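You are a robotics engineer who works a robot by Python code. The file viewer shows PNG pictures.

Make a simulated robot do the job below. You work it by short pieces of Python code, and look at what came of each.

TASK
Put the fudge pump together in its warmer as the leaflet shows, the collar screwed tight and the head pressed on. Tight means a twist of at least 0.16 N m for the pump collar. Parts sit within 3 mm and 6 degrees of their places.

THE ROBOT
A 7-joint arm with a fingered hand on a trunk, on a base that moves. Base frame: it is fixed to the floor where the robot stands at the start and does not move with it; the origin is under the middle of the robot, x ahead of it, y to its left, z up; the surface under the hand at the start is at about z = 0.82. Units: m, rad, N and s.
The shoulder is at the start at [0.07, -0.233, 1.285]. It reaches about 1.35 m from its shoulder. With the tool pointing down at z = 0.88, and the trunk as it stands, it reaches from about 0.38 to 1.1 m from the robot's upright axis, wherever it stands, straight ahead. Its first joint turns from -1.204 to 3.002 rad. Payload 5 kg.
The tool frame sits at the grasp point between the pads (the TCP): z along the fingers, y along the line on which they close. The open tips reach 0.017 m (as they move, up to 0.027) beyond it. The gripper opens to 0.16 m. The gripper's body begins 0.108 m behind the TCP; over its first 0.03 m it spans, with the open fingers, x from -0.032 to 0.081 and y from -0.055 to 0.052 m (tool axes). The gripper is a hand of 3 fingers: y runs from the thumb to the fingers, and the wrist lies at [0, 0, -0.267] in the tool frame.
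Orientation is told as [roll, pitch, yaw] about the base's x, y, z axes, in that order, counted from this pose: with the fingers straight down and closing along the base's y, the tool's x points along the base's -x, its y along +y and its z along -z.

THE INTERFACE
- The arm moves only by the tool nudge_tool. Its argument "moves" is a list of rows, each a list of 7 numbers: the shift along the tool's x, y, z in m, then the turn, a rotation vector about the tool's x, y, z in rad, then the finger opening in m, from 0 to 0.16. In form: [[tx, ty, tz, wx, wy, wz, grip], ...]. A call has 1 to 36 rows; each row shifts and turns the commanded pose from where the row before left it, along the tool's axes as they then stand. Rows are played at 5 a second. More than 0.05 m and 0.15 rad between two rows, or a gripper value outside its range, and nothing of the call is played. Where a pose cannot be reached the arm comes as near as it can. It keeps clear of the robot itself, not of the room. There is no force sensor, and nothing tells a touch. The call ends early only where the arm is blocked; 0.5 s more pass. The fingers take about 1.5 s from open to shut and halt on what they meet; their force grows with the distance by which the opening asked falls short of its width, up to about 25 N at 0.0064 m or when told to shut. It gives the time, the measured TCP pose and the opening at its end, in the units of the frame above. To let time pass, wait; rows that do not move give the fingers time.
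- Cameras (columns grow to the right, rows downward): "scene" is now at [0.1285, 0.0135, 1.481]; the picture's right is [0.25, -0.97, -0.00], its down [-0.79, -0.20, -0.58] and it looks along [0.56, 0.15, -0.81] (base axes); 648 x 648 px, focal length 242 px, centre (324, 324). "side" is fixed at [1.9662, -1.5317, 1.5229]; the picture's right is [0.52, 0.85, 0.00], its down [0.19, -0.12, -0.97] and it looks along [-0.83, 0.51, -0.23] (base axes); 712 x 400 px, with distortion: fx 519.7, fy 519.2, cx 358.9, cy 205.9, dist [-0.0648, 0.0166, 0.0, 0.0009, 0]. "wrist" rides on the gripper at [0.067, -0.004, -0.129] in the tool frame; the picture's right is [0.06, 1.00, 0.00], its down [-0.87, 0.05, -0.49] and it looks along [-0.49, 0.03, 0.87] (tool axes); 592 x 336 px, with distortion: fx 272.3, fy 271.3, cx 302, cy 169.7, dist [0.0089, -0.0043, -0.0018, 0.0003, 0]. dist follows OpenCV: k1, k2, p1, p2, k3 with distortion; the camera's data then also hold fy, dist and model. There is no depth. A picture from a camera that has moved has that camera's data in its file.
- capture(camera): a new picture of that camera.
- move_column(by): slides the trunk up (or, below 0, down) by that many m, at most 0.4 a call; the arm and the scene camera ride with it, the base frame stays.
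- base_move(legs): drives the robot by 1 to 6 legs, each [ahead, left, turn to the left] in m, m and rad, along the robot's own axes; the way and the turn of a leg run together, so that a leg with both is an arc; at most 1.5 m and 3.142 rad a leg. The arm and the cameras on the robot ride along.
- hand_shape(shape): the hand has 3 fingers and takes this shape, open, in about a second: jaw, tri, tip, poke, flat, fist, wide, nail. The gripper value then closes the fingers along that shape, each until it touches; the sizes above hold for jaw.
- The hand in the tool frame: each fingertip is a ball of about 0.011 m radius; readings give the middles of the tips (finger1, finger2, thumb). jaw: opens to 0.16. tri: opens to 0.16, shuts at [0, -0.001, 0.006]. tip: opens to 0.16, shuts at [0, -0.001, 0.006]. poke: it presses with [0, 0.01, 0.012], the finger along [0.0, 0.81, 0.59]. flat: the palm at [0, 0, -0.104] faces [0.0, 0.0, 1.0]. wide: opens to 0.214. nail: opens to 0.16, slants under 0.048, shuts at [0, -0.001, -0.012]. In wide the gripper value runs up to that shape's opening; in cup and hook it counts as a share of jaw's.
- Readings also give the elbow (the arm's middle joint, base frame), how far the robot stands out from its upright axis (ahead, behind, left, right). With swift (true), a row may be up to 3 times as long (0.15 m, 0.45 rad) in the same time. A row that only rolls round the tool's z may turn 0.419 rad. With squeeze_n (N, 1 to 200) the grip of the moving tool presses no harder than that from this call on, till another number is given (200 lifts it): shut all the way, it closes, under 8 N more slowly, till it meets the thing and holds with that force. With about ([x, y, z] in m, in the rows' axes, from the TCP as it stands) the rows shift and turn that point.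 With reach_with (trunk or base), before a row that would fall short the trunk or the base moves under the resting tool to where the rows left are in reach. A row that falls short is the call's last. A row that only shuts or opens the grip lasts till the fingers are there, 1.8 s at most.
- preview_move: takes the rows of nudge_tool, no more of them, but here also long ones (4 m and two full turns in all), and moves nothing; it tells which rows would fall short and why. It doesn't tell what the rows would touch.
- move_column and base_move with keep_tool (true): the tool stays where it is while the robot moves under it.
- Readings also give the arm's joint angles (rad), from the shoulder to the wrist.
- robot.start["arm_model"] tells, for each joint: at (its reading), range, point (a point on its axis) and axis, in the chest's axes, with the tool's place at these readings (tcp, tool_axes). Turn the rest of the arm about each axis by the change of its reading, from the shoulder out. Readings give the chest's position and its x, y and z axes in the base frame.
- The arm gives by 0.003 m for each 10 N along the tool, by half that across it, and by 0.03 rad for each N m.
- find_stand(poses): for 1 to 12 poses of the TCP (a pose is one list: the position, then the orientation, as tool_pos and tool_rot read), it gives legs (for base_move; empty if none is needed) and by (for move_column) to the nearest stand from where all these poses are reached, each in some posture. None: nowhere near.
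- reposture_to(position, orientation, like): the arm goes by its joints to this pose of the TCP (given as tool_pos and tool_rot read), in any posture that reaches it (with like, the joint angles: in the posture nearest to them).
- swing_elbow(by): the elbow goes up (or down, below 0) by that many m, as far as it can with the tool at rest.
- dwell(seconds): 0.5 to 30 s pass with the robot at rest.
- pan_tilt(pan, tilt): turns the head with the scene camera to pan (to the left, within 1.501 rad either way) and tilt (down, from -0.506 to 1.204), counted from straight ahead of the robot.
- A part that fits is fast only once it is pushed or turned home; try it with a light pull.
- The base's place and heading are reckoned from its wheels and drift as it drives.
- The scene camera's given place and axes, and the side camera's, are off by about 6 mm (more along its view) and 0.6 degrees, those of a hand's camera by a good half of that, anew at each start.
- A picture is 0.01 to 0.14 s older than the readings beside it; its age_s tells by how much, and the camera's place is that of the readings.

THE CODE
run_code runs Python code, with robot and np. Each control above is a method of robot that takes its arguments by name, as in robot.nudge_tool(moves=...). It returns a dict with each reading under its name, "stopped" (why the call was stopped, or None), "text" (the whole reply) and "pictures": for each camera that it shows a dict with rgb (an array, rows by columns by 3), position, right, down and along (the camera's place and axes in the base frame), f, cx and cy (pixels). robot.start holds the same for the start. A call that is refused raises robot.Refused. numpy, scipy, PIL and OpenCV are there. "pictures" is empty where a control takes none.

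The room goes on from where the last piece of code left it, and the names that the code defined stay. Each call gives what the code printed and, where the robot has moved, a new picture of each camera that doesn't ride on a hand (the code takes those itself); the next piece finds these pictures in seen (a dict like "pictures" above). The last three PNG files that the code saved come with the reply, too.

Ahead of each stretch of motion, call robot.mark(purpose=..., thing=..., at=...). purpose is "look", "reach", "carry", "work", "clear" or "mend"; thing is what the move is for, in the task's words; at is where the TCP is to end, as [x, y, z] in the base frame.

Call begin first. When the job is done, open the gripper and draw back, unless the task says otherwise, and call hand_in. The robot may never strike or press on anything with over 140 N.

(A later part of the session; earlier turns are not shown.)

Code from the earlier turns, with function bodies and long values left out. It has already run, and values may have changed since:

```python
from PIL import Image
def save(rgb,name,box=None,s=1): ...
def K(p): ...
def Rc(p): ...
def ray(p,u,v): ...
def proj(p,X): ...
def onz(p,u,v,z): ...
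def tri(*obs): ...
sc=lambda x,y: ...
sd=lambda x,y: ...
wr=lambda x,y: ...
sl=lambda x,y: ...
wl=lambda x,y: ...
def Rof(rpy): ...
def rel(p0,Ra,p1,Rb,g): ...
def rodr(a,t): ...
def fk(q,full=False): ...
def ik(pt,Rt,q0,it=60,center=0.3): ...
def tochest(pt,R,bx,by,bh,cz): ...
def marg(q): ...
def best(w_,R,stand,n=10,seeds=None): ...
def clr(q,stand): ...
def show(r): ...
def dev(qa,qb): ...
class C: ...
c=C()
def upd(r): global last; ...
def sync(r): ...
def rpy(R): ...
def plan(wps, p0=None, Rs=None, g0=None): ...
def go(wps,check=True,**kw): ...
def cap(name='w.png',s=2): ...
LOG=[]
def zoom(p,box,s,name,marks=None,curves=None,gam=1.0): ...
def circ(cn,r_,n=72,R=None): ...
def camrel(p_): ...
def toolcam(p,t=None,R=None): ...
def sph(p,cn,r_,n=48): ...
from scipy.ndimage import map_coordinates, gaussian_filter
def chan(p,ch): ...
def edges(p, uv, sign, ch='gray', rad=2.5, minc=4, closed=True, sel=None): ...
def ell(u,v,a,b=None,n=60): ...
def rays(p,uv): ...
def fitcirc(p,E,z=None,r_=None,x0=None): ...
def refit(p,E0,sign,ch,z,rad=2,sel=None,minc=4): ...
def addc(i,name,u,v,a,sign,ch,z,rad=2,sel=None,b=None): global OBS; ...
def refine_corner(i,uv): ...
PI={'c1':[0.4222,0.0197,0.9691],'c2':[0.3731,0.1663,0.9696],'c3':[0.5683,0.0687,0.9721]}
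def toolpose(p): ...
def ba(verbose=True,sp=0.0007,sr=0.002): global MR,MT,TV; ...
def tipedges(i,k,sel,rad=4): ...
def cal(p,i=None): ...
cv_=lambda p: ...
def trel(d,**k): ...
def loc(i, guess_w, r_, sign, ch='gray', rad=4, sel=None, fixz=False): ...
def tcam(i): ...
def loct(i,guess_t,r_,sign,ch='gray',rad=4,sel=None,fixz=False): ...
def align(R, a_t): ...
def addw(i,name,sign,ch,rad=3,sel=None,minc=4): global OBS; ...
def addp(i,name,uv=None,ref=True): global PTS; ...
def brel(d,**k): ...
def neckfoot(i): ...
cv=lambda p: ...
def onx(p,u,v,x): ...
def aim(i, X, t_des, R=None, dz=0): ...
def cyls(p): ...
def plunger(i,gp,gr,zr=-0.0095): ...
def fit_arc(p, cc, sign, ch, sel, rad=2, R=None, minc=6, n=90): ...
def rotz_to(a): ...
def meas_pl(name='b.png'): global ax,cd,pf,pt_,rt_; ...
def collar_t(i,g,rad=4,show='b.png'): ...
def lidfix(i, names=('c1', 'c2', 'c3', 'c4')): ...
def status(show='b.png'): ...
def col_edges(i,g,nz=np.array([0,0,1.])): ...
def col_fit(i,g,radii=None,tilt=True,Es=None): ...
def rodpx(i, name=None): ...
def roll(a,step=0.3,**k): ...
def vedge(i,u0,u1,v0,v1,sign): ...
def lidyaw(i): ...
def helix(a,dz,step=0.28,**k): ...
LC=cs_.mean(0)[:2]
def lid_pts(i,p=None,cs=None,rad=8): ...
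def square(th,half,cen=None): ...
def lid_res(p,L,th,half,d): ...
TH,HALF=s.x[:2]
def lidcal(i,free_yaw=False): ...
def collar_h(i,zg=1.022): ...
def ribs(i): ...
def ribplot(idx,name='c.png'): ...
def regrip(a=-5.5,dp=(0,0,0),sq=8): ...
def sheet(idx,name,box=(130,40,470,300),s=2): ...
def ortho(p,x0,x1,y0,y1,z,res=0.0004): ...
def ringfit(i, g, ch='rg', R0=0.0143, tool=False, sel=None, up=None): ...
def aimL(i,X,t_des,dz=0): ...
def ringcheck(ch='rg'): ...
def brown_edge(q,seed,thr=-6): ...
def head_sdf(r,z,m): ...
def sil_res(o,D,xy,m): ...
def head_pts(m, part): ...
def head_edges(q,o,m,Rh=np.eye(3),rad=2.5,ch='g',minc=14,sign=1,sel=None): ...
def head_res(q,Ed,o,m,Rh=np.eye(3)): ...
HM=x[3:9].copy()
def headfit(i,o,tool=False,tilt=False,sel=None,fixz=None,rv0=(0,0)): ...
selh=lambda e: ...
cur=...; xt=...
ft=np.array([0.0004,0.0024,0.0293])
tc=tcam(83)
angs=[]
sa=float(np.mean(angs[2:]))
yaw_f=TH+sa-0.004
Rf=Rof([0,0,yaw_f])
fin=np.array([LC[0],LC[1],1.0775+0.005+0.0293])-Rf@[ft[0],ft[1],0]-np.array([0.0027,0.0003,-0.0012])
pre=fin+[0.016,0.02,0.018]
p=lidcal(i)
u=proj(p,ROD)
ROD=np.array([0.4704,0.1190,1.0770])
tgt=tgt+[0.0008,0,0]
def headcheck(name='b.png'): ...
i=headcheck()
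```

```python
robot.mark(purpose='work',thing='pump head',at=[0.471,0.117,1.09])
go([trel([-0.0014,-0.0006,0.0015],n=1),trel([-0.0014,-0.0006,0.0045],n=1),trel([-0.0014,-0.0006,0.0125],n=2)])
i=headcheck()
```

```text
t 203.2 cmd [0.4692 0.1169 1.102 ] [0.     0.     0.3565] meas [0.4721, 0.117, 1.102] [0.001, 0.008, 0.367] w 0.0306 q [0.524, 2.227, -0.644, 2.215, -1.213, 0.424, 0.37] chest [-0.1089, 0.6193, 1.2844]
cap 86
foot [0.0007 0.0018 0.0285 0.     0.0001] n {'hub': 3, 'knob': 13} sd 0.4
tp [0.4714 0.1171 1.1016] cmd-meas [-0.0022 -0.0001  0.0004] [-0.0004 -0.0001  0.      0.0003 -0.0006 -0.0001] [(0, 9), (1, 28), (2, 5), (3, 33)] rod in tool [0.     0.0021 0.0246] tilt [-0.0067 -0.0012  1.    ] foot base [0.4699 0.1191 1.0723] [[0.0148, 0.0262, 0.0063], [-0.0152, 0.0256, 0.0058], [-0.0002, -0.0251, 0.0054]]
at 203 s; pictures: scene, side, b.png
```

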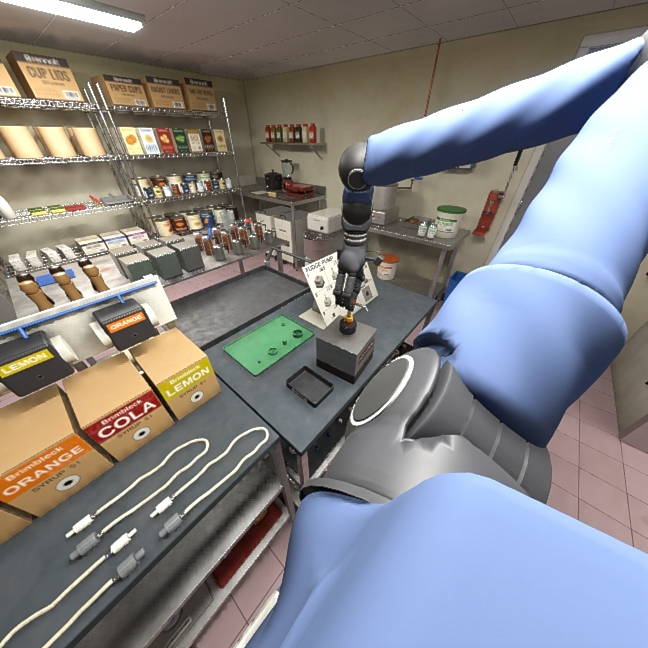

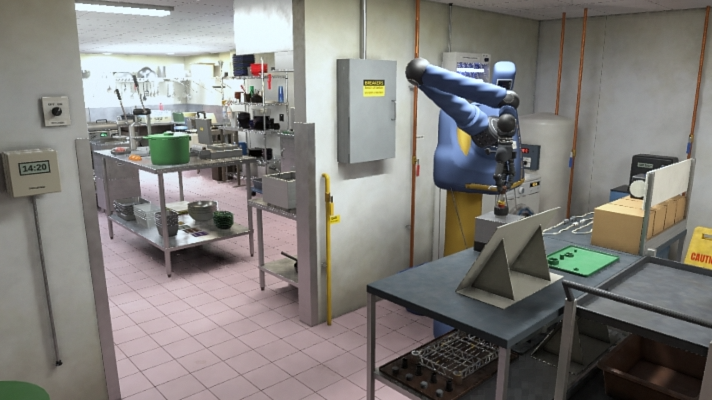

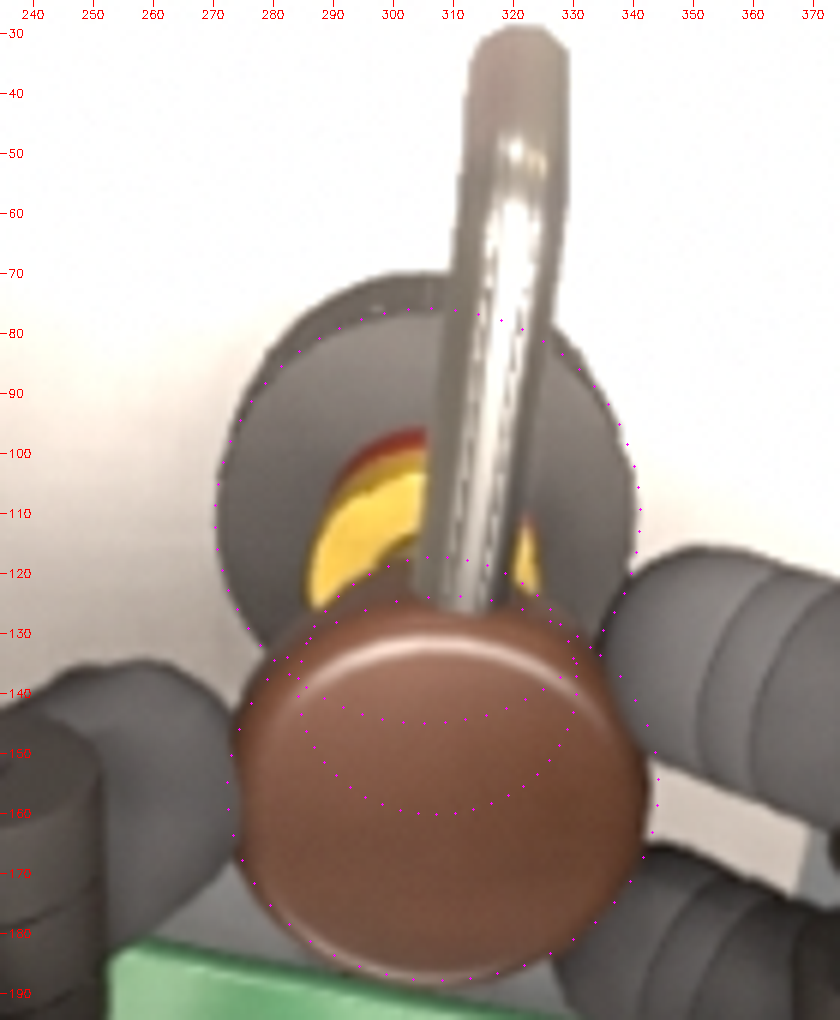

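```python
go([trel([0,0,0.012],n=3)],squeeze_n=20)
i=headcheck()
```

```text
t 204.3 cmd [0.4692 0.1169 1.09  ] [0.     0.     0.3565] meas [0.4725, 0.1187, 1.0918] [-0.001, 0.008, 0.367] w 0.0304 q [0.522, 2.213, -0.654, 2.218, -1.206, 0.407, 0.377] chest [-0.1093, 0.6196, 1.2843]
cap 87
foot [-0.0005  0.0027  0.033  -0.      0.    ] n {'hub': 2, 'knob': 17} sd 0.31
tp [0.472  0.1186 1.0917] cmd-meas [-0.0028 -0.0017 -0.0017] [ 0.0002 -0.0004  0.0001  0.     -0.0004 -0.0004] [(0, 6), (1, 27), (3, 31)] rod in tool [0.0012 0.001  0.0148] tilt [-0.0061  0.0006  1.    ] foot base [0.4706 0.1206 1.0624] [[0.0156, 0.0256, 0.0053], [-0.0152, 0.0256, 0.0058], [0.0, -0.0249, 0.0036]]
at 204 s; pictures: scene, side, b.png
```

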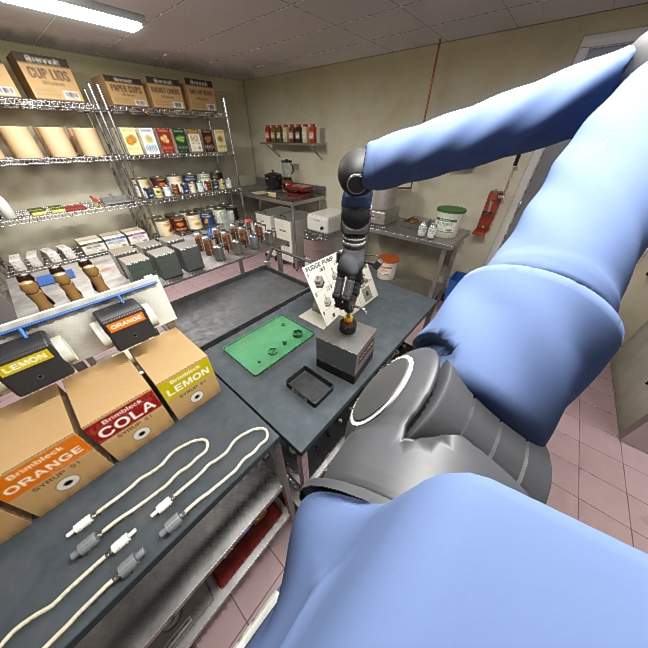

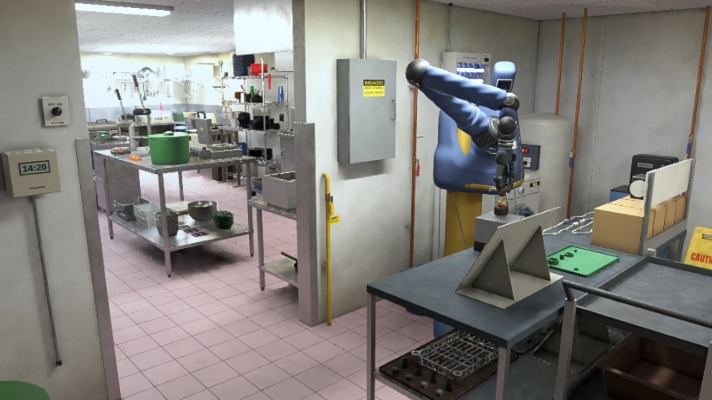

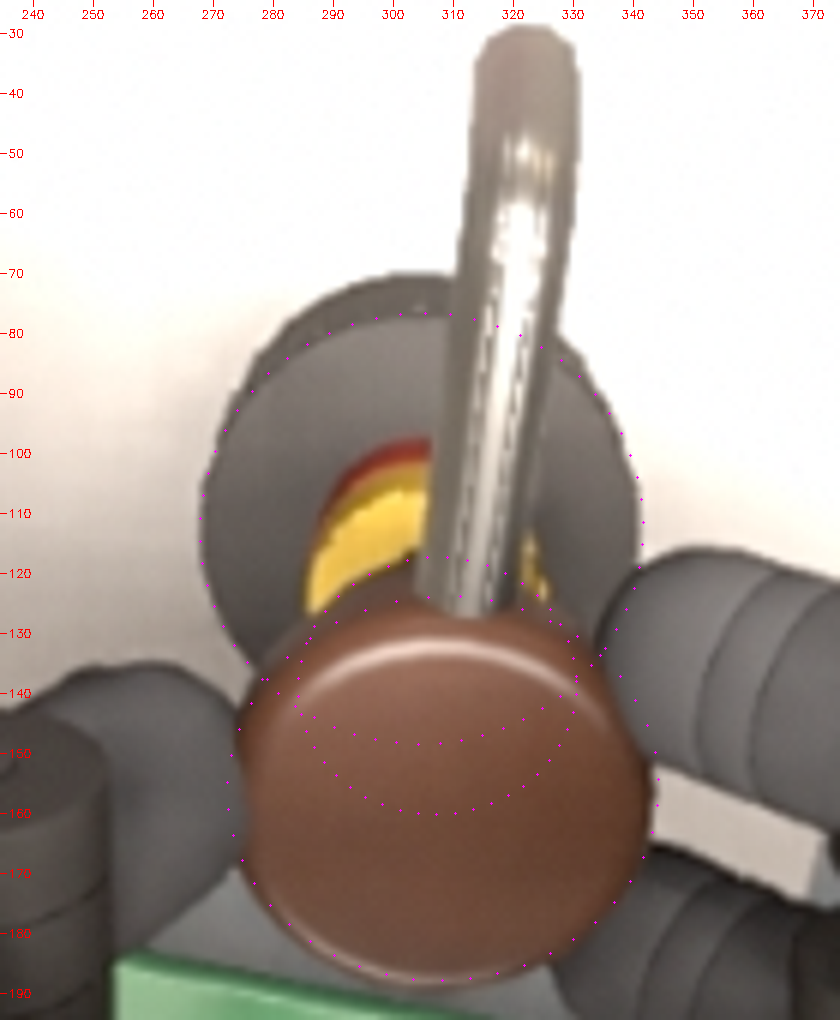

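```python
go([trel([0.0005,-0.001,0.008],n=2)])
i=headcheck()
```

```text
t 205.1 cmd [0.4691 0.1158 1.082 ] [0.     0.     0.3565] meas [0.4727, 0.1173, 1.0899] [-0.001, 0.002, 0.364] w 0.0318 q [0.525, 2.211, -0.665, 2.215, -1.201, 0.4, 0.372] chest [-0.11, 0.6215, 1.2858]
cap 88
foot [-0.0006  0.0029  0.0318 -0.      0.    ] n {'hub': 3, 'knob': 17} sd 0.27
tp [0.4716 0.1172 1.0897] cmd-meas [-0.0025 -0.0014 -0.0077] [ 0.     -0.0001  0.0001  0.0001 -0.0004  0.0005] [(0, 6), (1, 28), (3, 31)] rod in tool [0.0005 0.0021 0.0127] tilt [-0.002   0.0009  1.    ] foot base [0.4703 0.1192 1.0604] [[0.0156, 0.0256, 0.0053], [-0.0146, 0.0247, 0.0053], [0.0, -0.0249, 0.0036]]
at 205 s; pictures: scene, side, b.png
```

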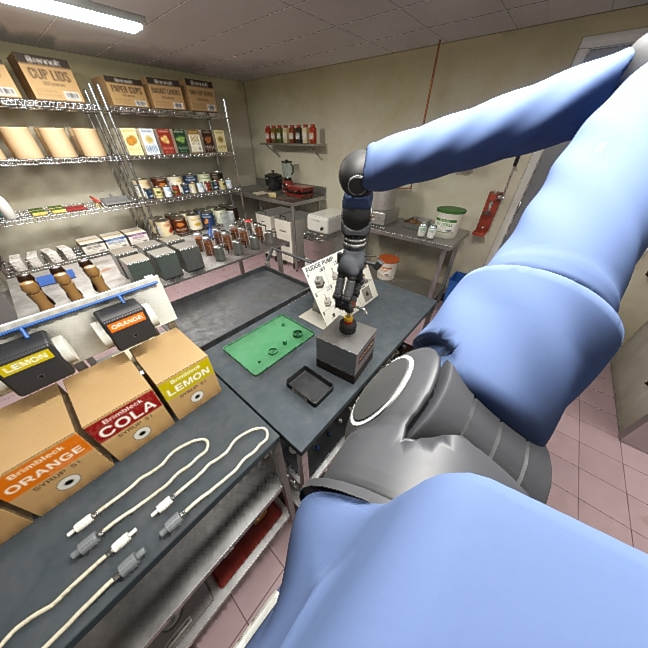

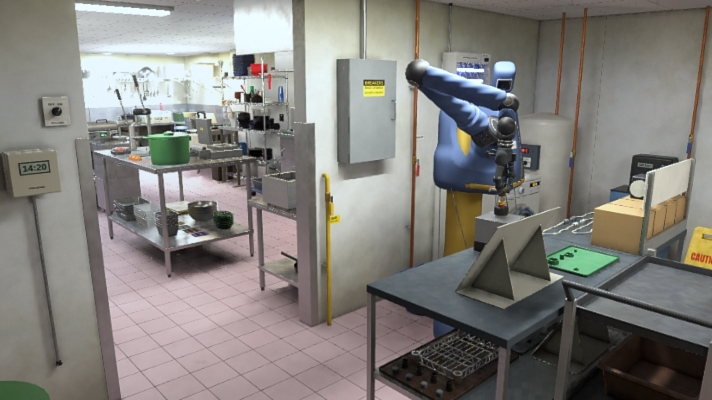

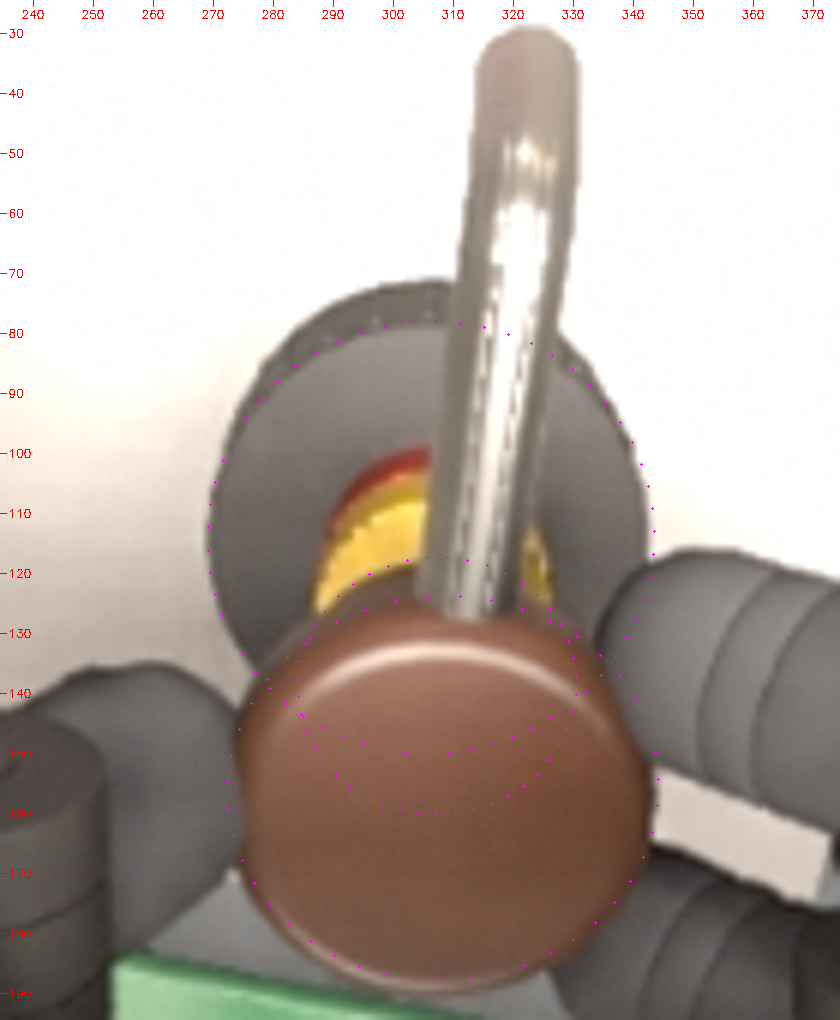

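```python
def knob_edge(i):
    g=gaussian_filter(chan(LOG[i],'rg'),0.5);out=[]
    for u in range(297,318,2):
        v=np.arange(183,197,0.05);a=map_coordinates(g,[v,np.full(len(v),u)],order=1);d=a[:-30]-a[30:];k=d.argmax();out.append(v[k+15])
    return float(np.mean(out))
go([trel([0,0,0.0035],n=2)],squeeze_n=25)
i=headcheck()
for j in range(84,i+1):
    e=knob_edge(j);print(j,round(e,2),'foot z',round(lidcal(j)['tp'][2]-0.0293+(e-knob_edge(85))/960,4),'give',round(lidcal(j)['tp'][2]-LOG[j]['cp'][2],4))
```

```text
t 205.8 cmd [0.4691 0.1158 1.0785] [0.     0.     0.3565] meas [0.472, 0.1172, 1.0903] [-0.001, 0.0, 0.364] w 0.0317 q [0.527, 2.21, -0.667, 2.213, -1.199, 0.4, 0.37] chest [-0.1114, 0.6212, 1.2846]
cap 89
foot [-0.0004  0.003   0.0312 -0.      0.    ] n {'hub': 2, 'knob': 19} sd 0.28
tp [0.4725 0.1173 1.0893] cmd-meas [-0.0034 -0.0015 -0.0107] [ 0.0006  0.0002 -0.0002  0.0002 -0.0006  0.0005] [(0, 5), (1, 27), (3, 31)] rod in tool [0.0013 0.0023 0.0123] tilt [0.0004 0.0004 1.    ] foot base [0.4713 0.1194 1.06  ] [[0.0156, 0.0256, 0.0053], [-0.0146, 0.0247, 0.0053], [0.0, -0.0249, 0.0036]]
84 188.25 foot z 1.0974 give -0.0037
85 188.84 foot z 1.0814 give -0.0038
86 190.34 foot z 1.0738 give -0.0004
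87 192.84 foot z 1.0666 give 0.0017
88 192.93 foot z 1.0647 give 0.0077
89 192.07 foot z 1.0633 give 0.0107
at 206 s; pictures: scene, side, b.png
```

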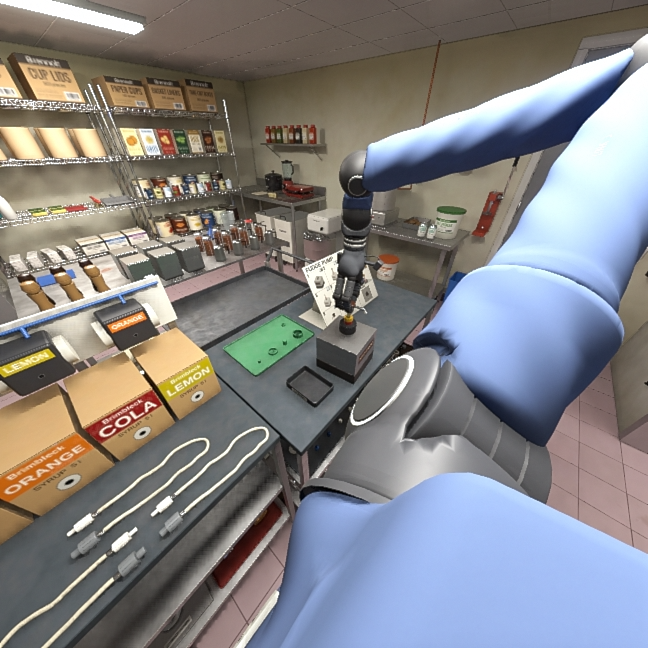

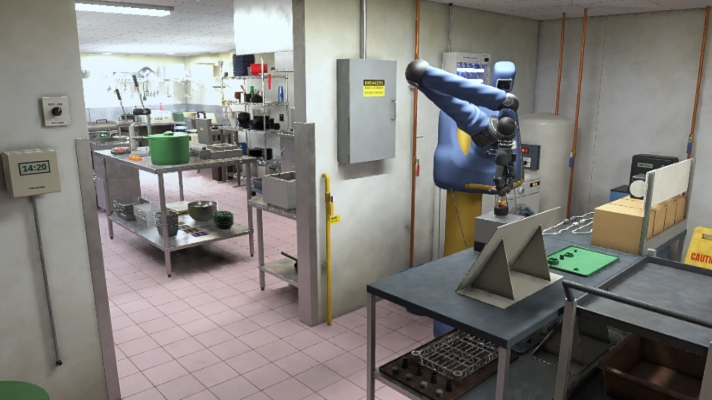

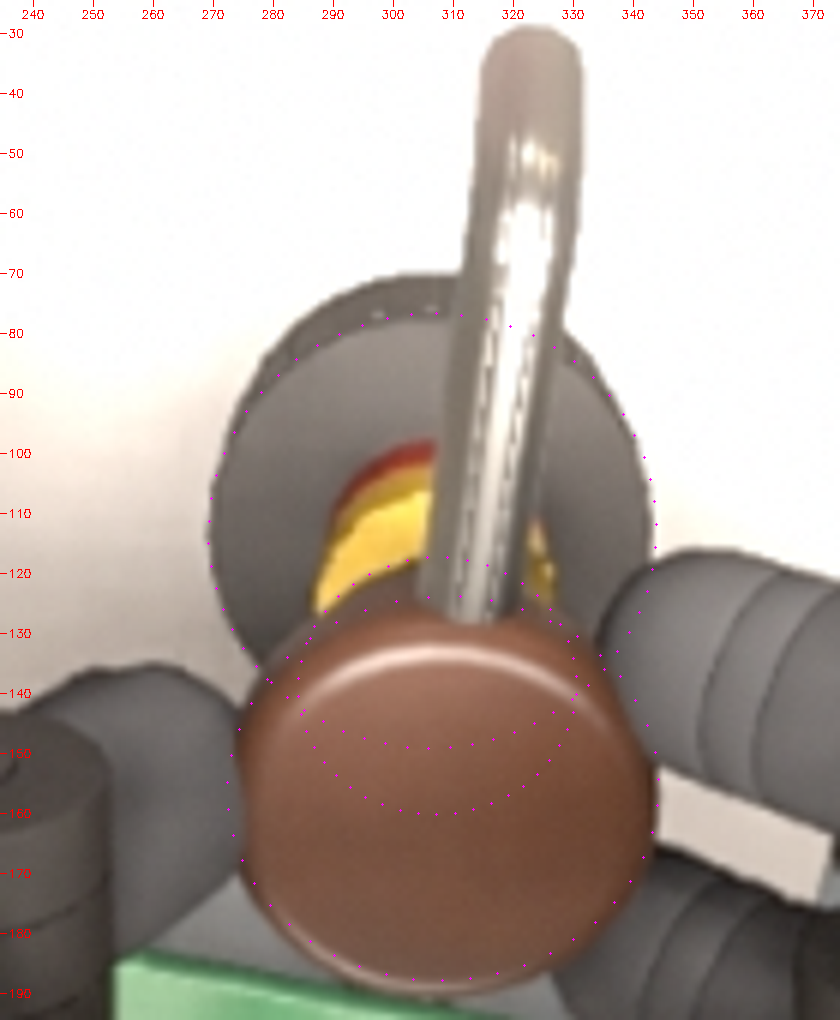

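```python
def hl(i):
    g=gaussian_filter(chan(LOG[i],'g'),0.5);out=[]
    for u in range(301,314,2):
        v=np.arange(127,139,0.05);a=map_coordinates(g,[v,np.full(len(v),u)],order=3);w=np.maximum(a-(a.max()+a.min())/2,0);out.append((w*v).sum()/w.sum())
    return float(np.mean(out))
go([trel([0,0,-0.013],n=2),trel([0,0,-0.0185],n=2),dict(n=1)],squeeze_n=15)
i=headcheck()
for j in range(84,i+1):
    e=hl(j);print(j,round(e,2),'foot z',round(lidcal(j)['tp'][2]-0.0293+(e-hl(85))/700,4),'give',round(lidcal(j)['tp'][2]-LOG[j]['cp'][2],4))
```

```text
t 206.9 cmd [0.4691 0.1158 1.097 ] [0.     0.     0.3565] meas [0.4732, 0.1154, 1.0959] [0.001, 0.005, 0.364] w 0.0301 q [0.525, 2.22, -0.653, 2.213, -1.208, 0.415, 0.368] chest [-0.1101, 0.6186, 1.2852]
cap 90
foot [ 0.0001  0.0031  0.0323 -0.0001 -0.    ] n {'hub': 1, 'knob': 20} sd 0.54
tp [0.4731 0.1161 1.0961] cmd-meas [-0.004  -0.0002  0.0009] [-0.0001  0.0005  0.0005  0.0006 -0.0007  0.0004] [(0, 6), (1, 29), (2, 5), (3, 31)] rod in tool [0.0014 0.0037 0.0191] tilt [-0.0039 -0.0003  1.    ] foot base [0.4717 0.1181 1.0668] [[0.0151, 0.0266, 0.0059], [-0.0148, 0.025, 0.0058], [0.0, -0.0249, 0.0036]]
84 131.84 foot z 1.0978 give -0.0037
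85 131.97 foot z 1.0814 give -0.0038
86 132.07 foot z 1.0724 give -0.0004
87 132.53 foot z 1.0632 give 0.0017
88 133.16 foot z 1.0621 give 0.0077
89 133.56 foot z 1.0622 give 0.0107
90 132.15 foot z 1.0671 give -0.0009
at 207 s; pictures: scene, side, b.png
```

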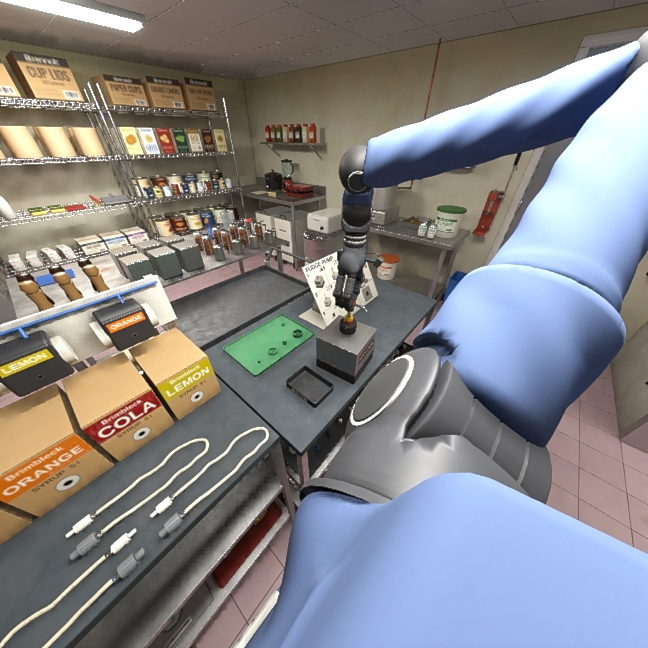

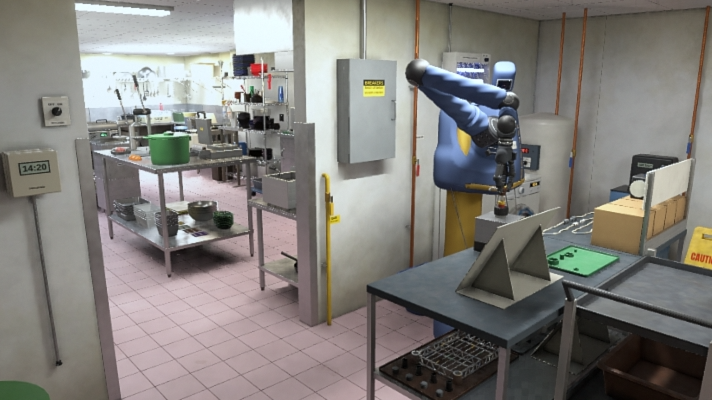

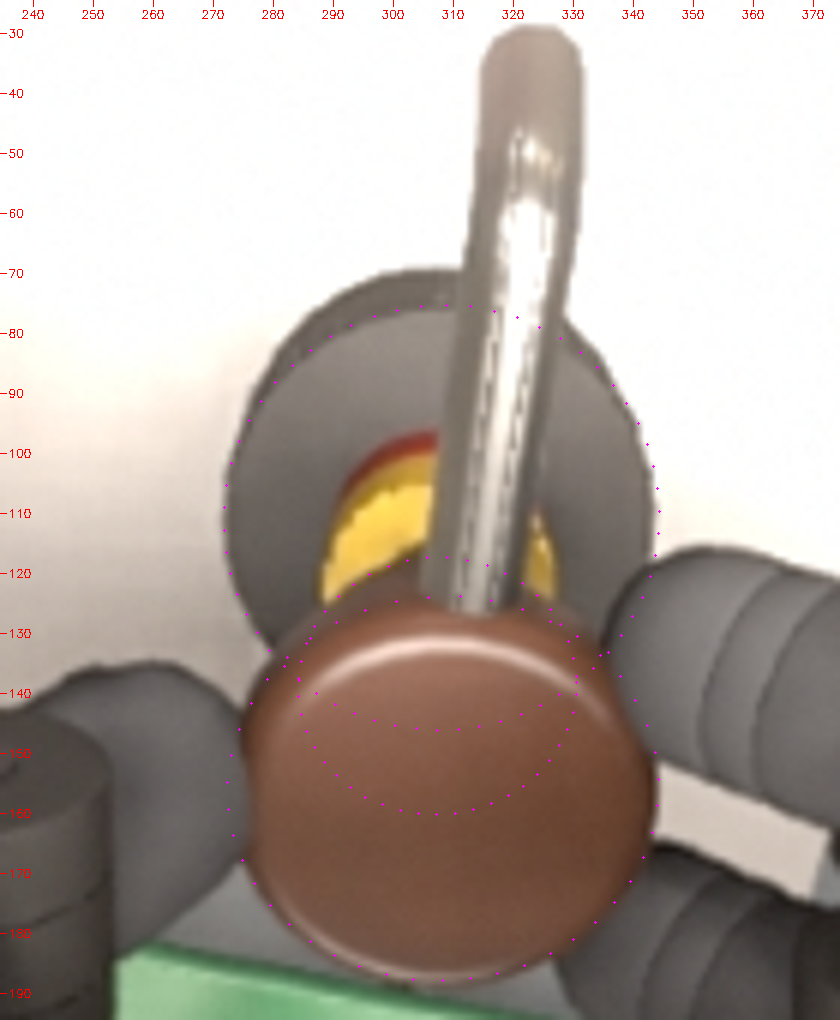

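```python
print({k:np.round(v,4) for k,v in PI.items()})
for nm in ('rod','rod1','pl','plg','cyl','neck'):
    if nm in globals(): print(nm,globals()[nm])
q=cal(27);u=proj(q,[0.692,0.32,0.86]);print(u)
zoom(q,(330,150,470,336),5,'a.png',gam=0.9)
q=cal(25);u=proj(q,[0.692,0.32,0.87]);print(u);zoom(q,(int(u[0]-50),int(u[1]-50),int(u[0]+50),int(u[1]+50)),9,'b.png')
q=cal(38);zoom(q,(235,45,375,205),6,'c.png')
```

```text
{'c1': array([0.4214, 0.0199, 0.9674]), 'c2': array([0.3712, 0.1692, 0.967 ]), 'c3': array([0.5694, 0.0707, 0.9693]), 'c4': array([0.5191, 0.2173, 0.9697]), 'rod': array([0.6872, 0.3118, 0.9277])}
rod [0.6885 0.3114 0.927 ]
cyl [0.4702 0.1192 1.0087]
neck [0.47   0.1186 0.9933]
[321.8109 226.0689]
[334.4323 238.838 ]
at 207 s; pictures: a.png, b.png, c.png
```

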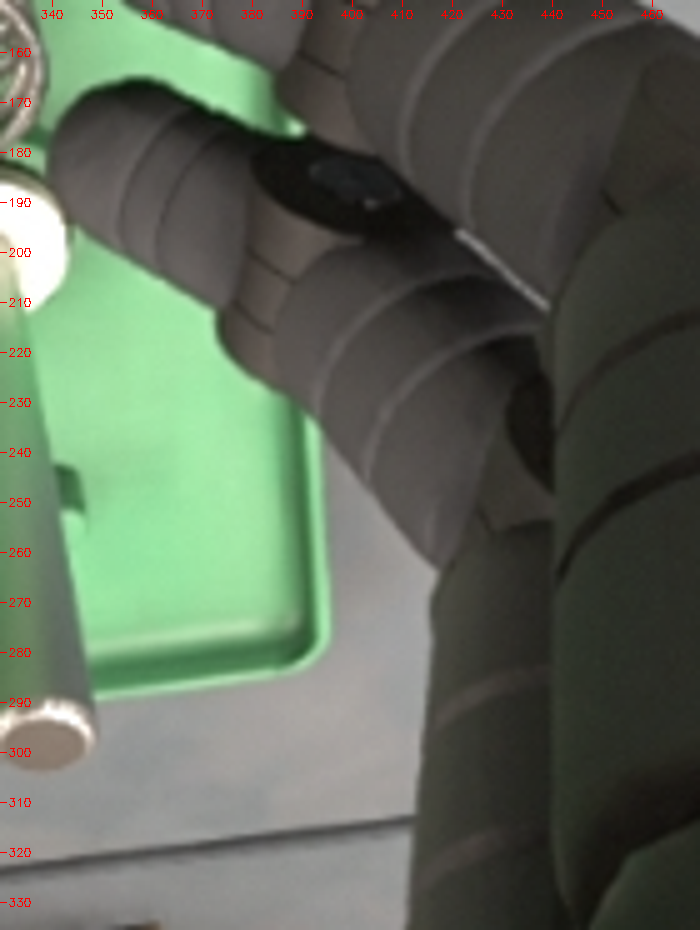

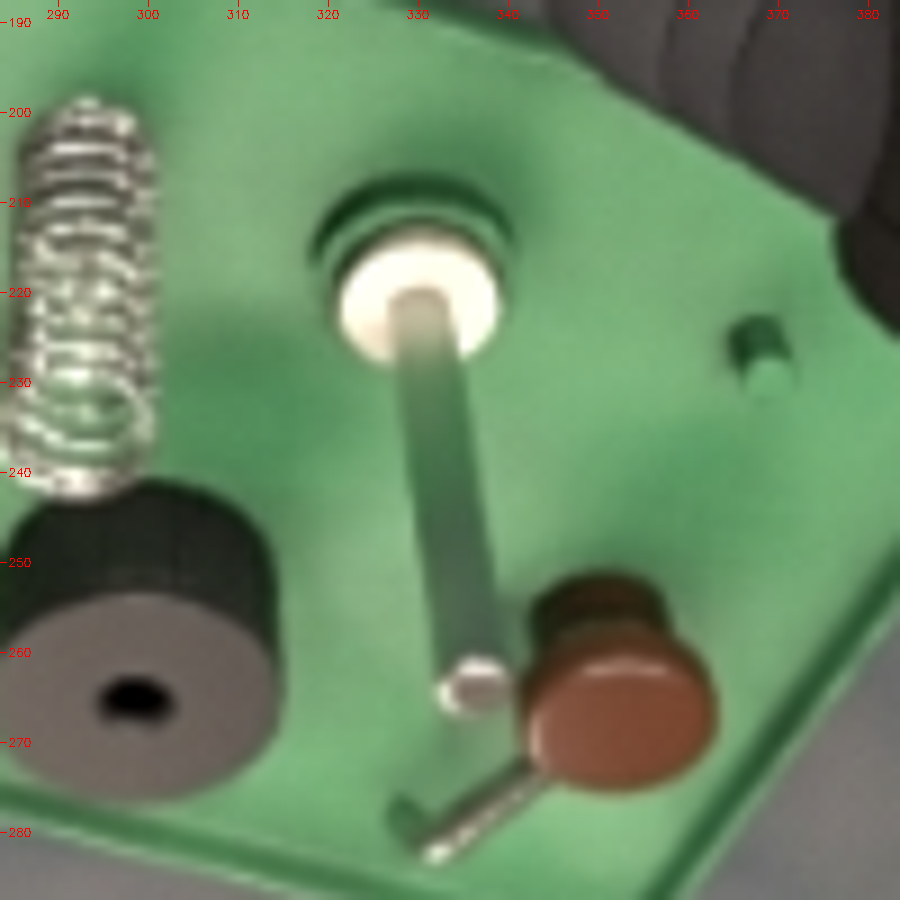

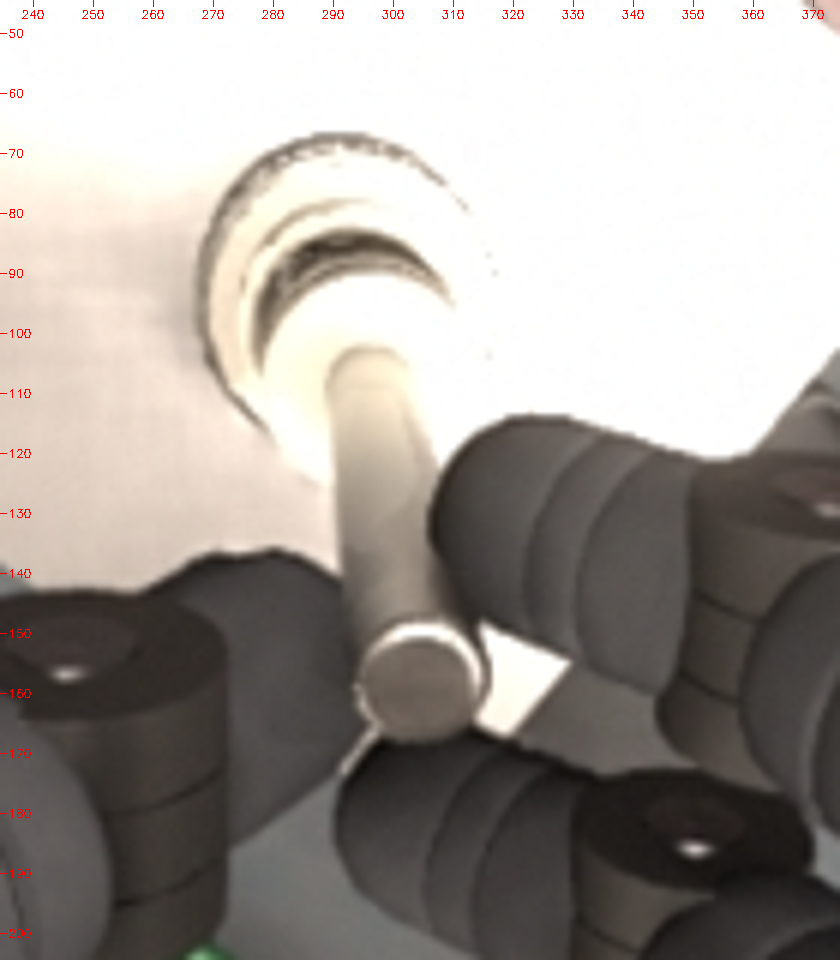

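```python
q=cal(25)
def z_on_axis(q,uv,xy):
    D=(rays(q,np.array([uv],float))@Rc(q).T)[0];o=q['position'];t=((np.array(xy)-o[:2])@D[:2])/(D[:2]@D[:2]);return o+t*D
for xy in ((0.6885,0.3114),(0.6872,0.3118),(0.692,0.3165)):
    a=z_on_axis(q,(330.2,221.2),xy);b=z_on_axis(q,(336.5,264),xy);print(a,b,b[2]-a[2])
q=lidcal(43);zoom(q,(245,45,365,185),7,'a.png',gam=1.6,curves=[proj(q,circ([LC[0],LC[1],1.009],0.0155,40))])
q=lidcal(42);zoom(q,(235,65,375,205),6,'b.png',gam=1.6)
```

```text
[0.6874 0.3127 0.837 ] [0.6876 0.3124 0.9268] 0.08981950542599992
[0.6868 0.3122 0.8378] [0.6871 0.3119 0.9274] 0.08960835956333257
[0.6918 0.3167 0.8299] [0.6921 0.3164 0.9215] 0.0916451715843879
at 207 s; pictures: a.png, b.png
```

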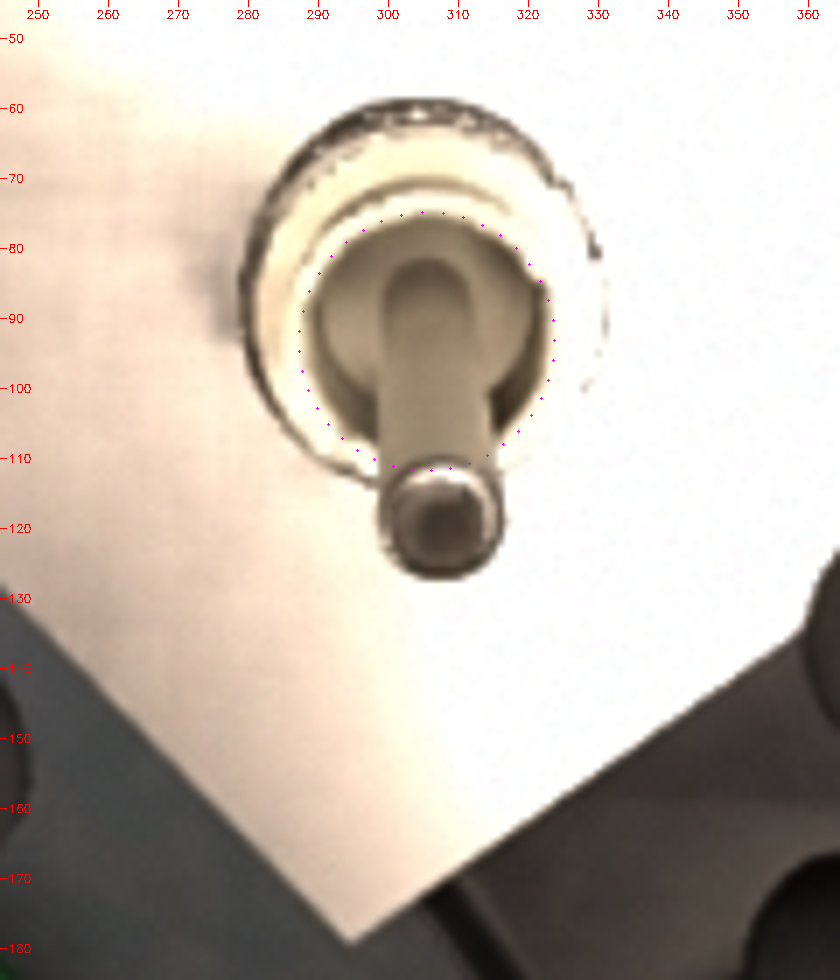

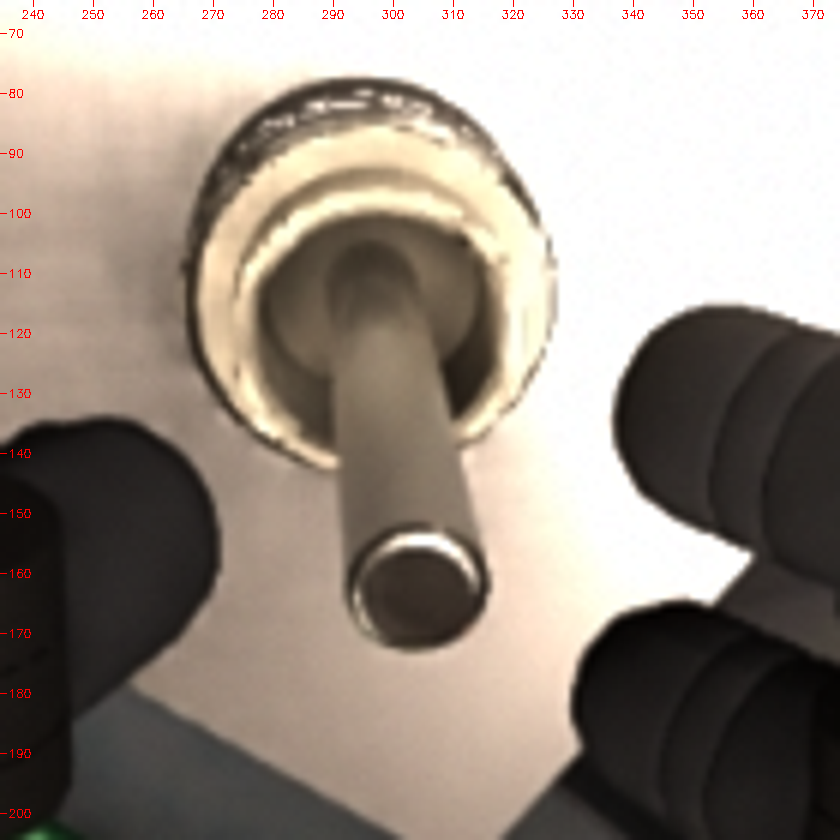

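```python
go([brel([-0.0012,0.0009,0.008],n=1),brel([-0.0012,0.0009,0.0165],n=2),brel([-0.0012,0.0009,0.0205],n=2),dict(n=1)])
i=headcheck()
for j in range(89,i+1):
    e=hl(j);print(j,round(e,2),'foot z',round(lidcal(j)['tp'][2]-0.0293+(e-hl(85))/700,4),'give',round(lidcal(j)['tp'][2]-LOG[j]['cp'][2],4))
sc=robot.capture(camera='scene')['pictures']['scene'];sd=robot.capture(camera='side')['pictures']['side']
a=Image.fromarray(sc['rgb']).crop((325,280,375,345)).resize((600,780),Image.BICUBIC);b=Image.fromarray(sd['rgb']).crop((480,165,525,223)).resize((600,780),Image.BICUBIC)
Image.fromarray(np.hstack([a,b])).save('a.png')
```

```text
t 208.2 cmd [0.4679 0.1167 1.1175] [0.     0.     0.3565] meas [0.4728, 0.1168, 1.1145] [0.001, 0.005, 0.364] w 0.0295 q [0.525, 2.239, -0.623, 2.21, -1.225, 0.449, 0.365] chest [-0.1096, 0.6181, 1.2851]
cap 91
foot [0.0012 0.0023 0.028  0.0001 0.0001] n {'hub': 3, 'knob': 22} sd 0.4
tp [0.4719 0.117  1.1143] cmd-meas [-0.004  -0.0003  0.0032] [-0.0004 -0.     -0.0002 -0.0001 -0.0002 -0.0005] [(0, 7), (1, 27), (2, 6), (3, 34)] rod in tool [0.0005 0.0024 0.0373] tilt [-0.0047 -0.0003  1.    ] foot base [0.4705 0.1191 1.085 ] [[0.0151, 0.0263, 0.0057], [-0.0148, 0.025, 0.0058], [0.0, -0.0249, 0.0036]]
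89 133.56 foot z 1.0622 give 0.0107
90 132.15 foot z 1.0671 give -0.0009
91 131.62 foot z 1.0845 give -0.0032
at 208 s; pictures: scene, side, b.png, a.png
```

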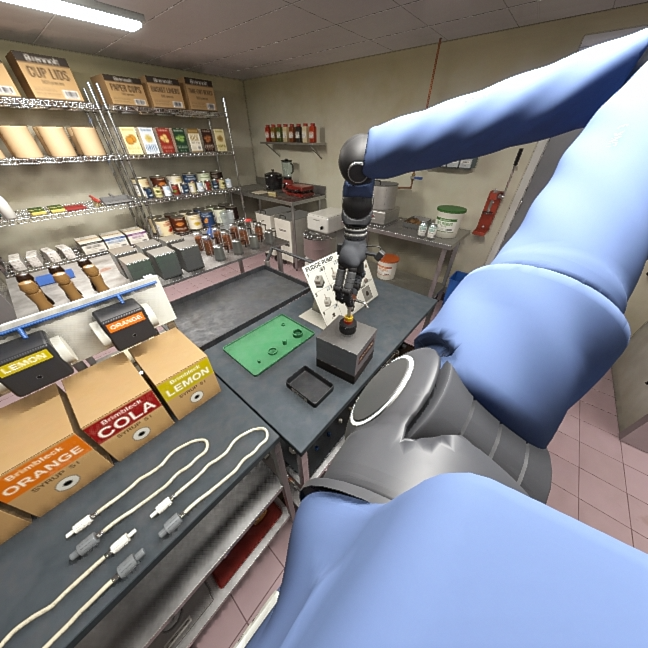

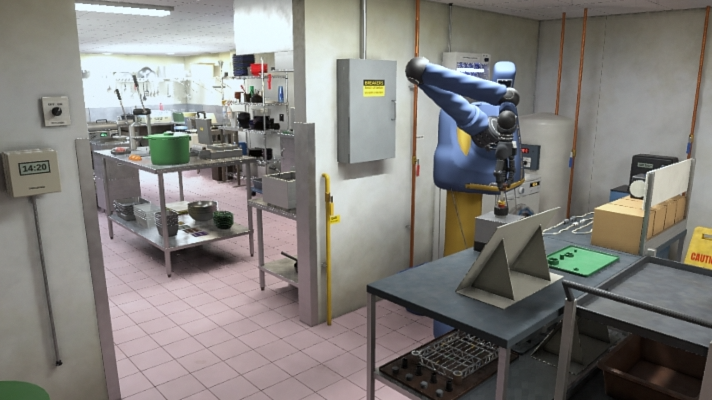

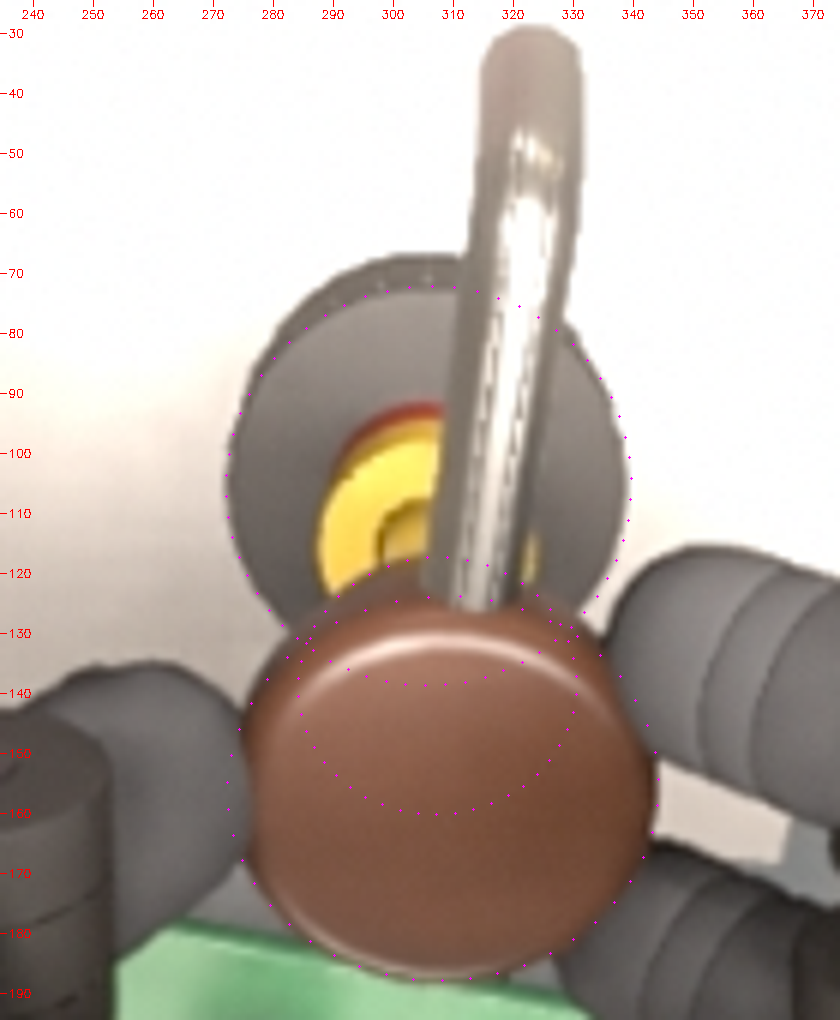

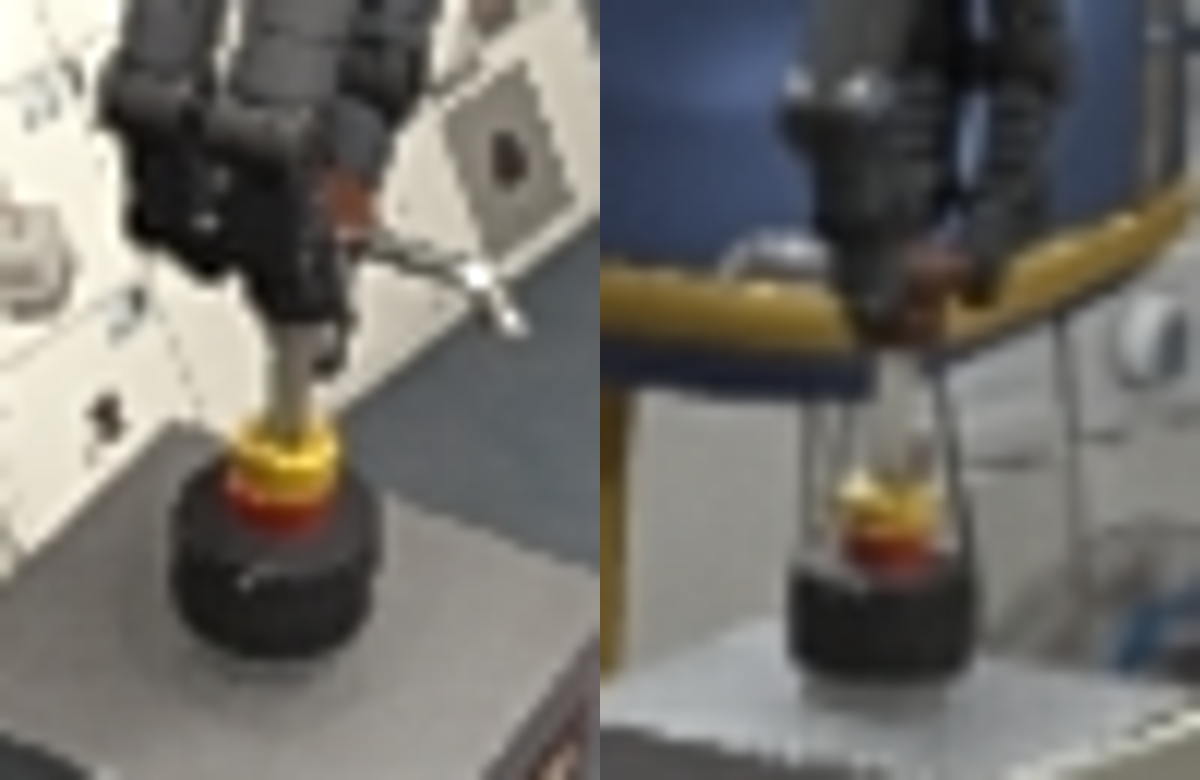

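```python
go([brel([0.0005,0,-0.019],n=2),brel([0.0007,0,-0.026],n=2),dict(n=1)])
i=headcheck()
for j in range(89,i+1):
    e=hl(j);print(j,round(e,2),'foot z',round(lidcal(j)['tp'][2]-0.0293+(e-hl(85))/700,4),'give',round(lidcal(j)['tp'][2]-LOG[j]['cp'][2],4))
p=lidcal(i,True);A=onz(p,309,128,1.086);o=p['tp']+p['tR']@np.array([0.0004,0.0029,0.0055])
for uv in ((321,65),(323,50)):
    X=onz(p,*uv,o[2]);d=X-o;print('spout heading',np.arctan2(d[1],d[0])+np.pi,'want',TH)
```

```text
t 209.6 cmd [0.4686 0.1167 1.0915] [0.     0.     0.3565] meas [0.4729, 0.118, 1.0927] [0.0, 0.005, 0.364] w 0.0295 q [0.525, 2.215, -0.654, 2.218, -1.206, 0.405, 0.375] chest [-0.1102, 0.6186, 1.2853]
cap 92
foot [-0.0002  0.0032  0.0329  0.      0.    ] n {'hub': 1, 'knob': 18} sd 0.25
tp [0.4729 0.1179 1.0916] cmd-meas [-0.0043 -0.0012 -0.0001] [ 0.0001 -0.0003 -0.0006 -0.     -0.0003  0.0001] [(1, 27), (3, 31)] rod in tool [0.0018 0.0019 0.0146] tilt [-0.0046 -0.0001  1.    ] foot base [0.4715 0.1199 1.0623] [[0.0155, 0.0259, 0.0059], [-0.0148, 0.025, 0.0058], [0.0, -0.0249, 0.0036]]
89 133.56 foot z 1.0622 give 0.0107
90 132.15 foot z 1.0671 give -0.0009
91 131.62 foot z 1.0845 give -0.0032
92 132.04 foot z 1.0624 give 0.0001
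spout heading 0.3258859482435805 want 0.32687540564833506
spout heading 0.3254200288166098 want 0.32687540564833506
at 210 s; pictures: scene, side, b.png
```

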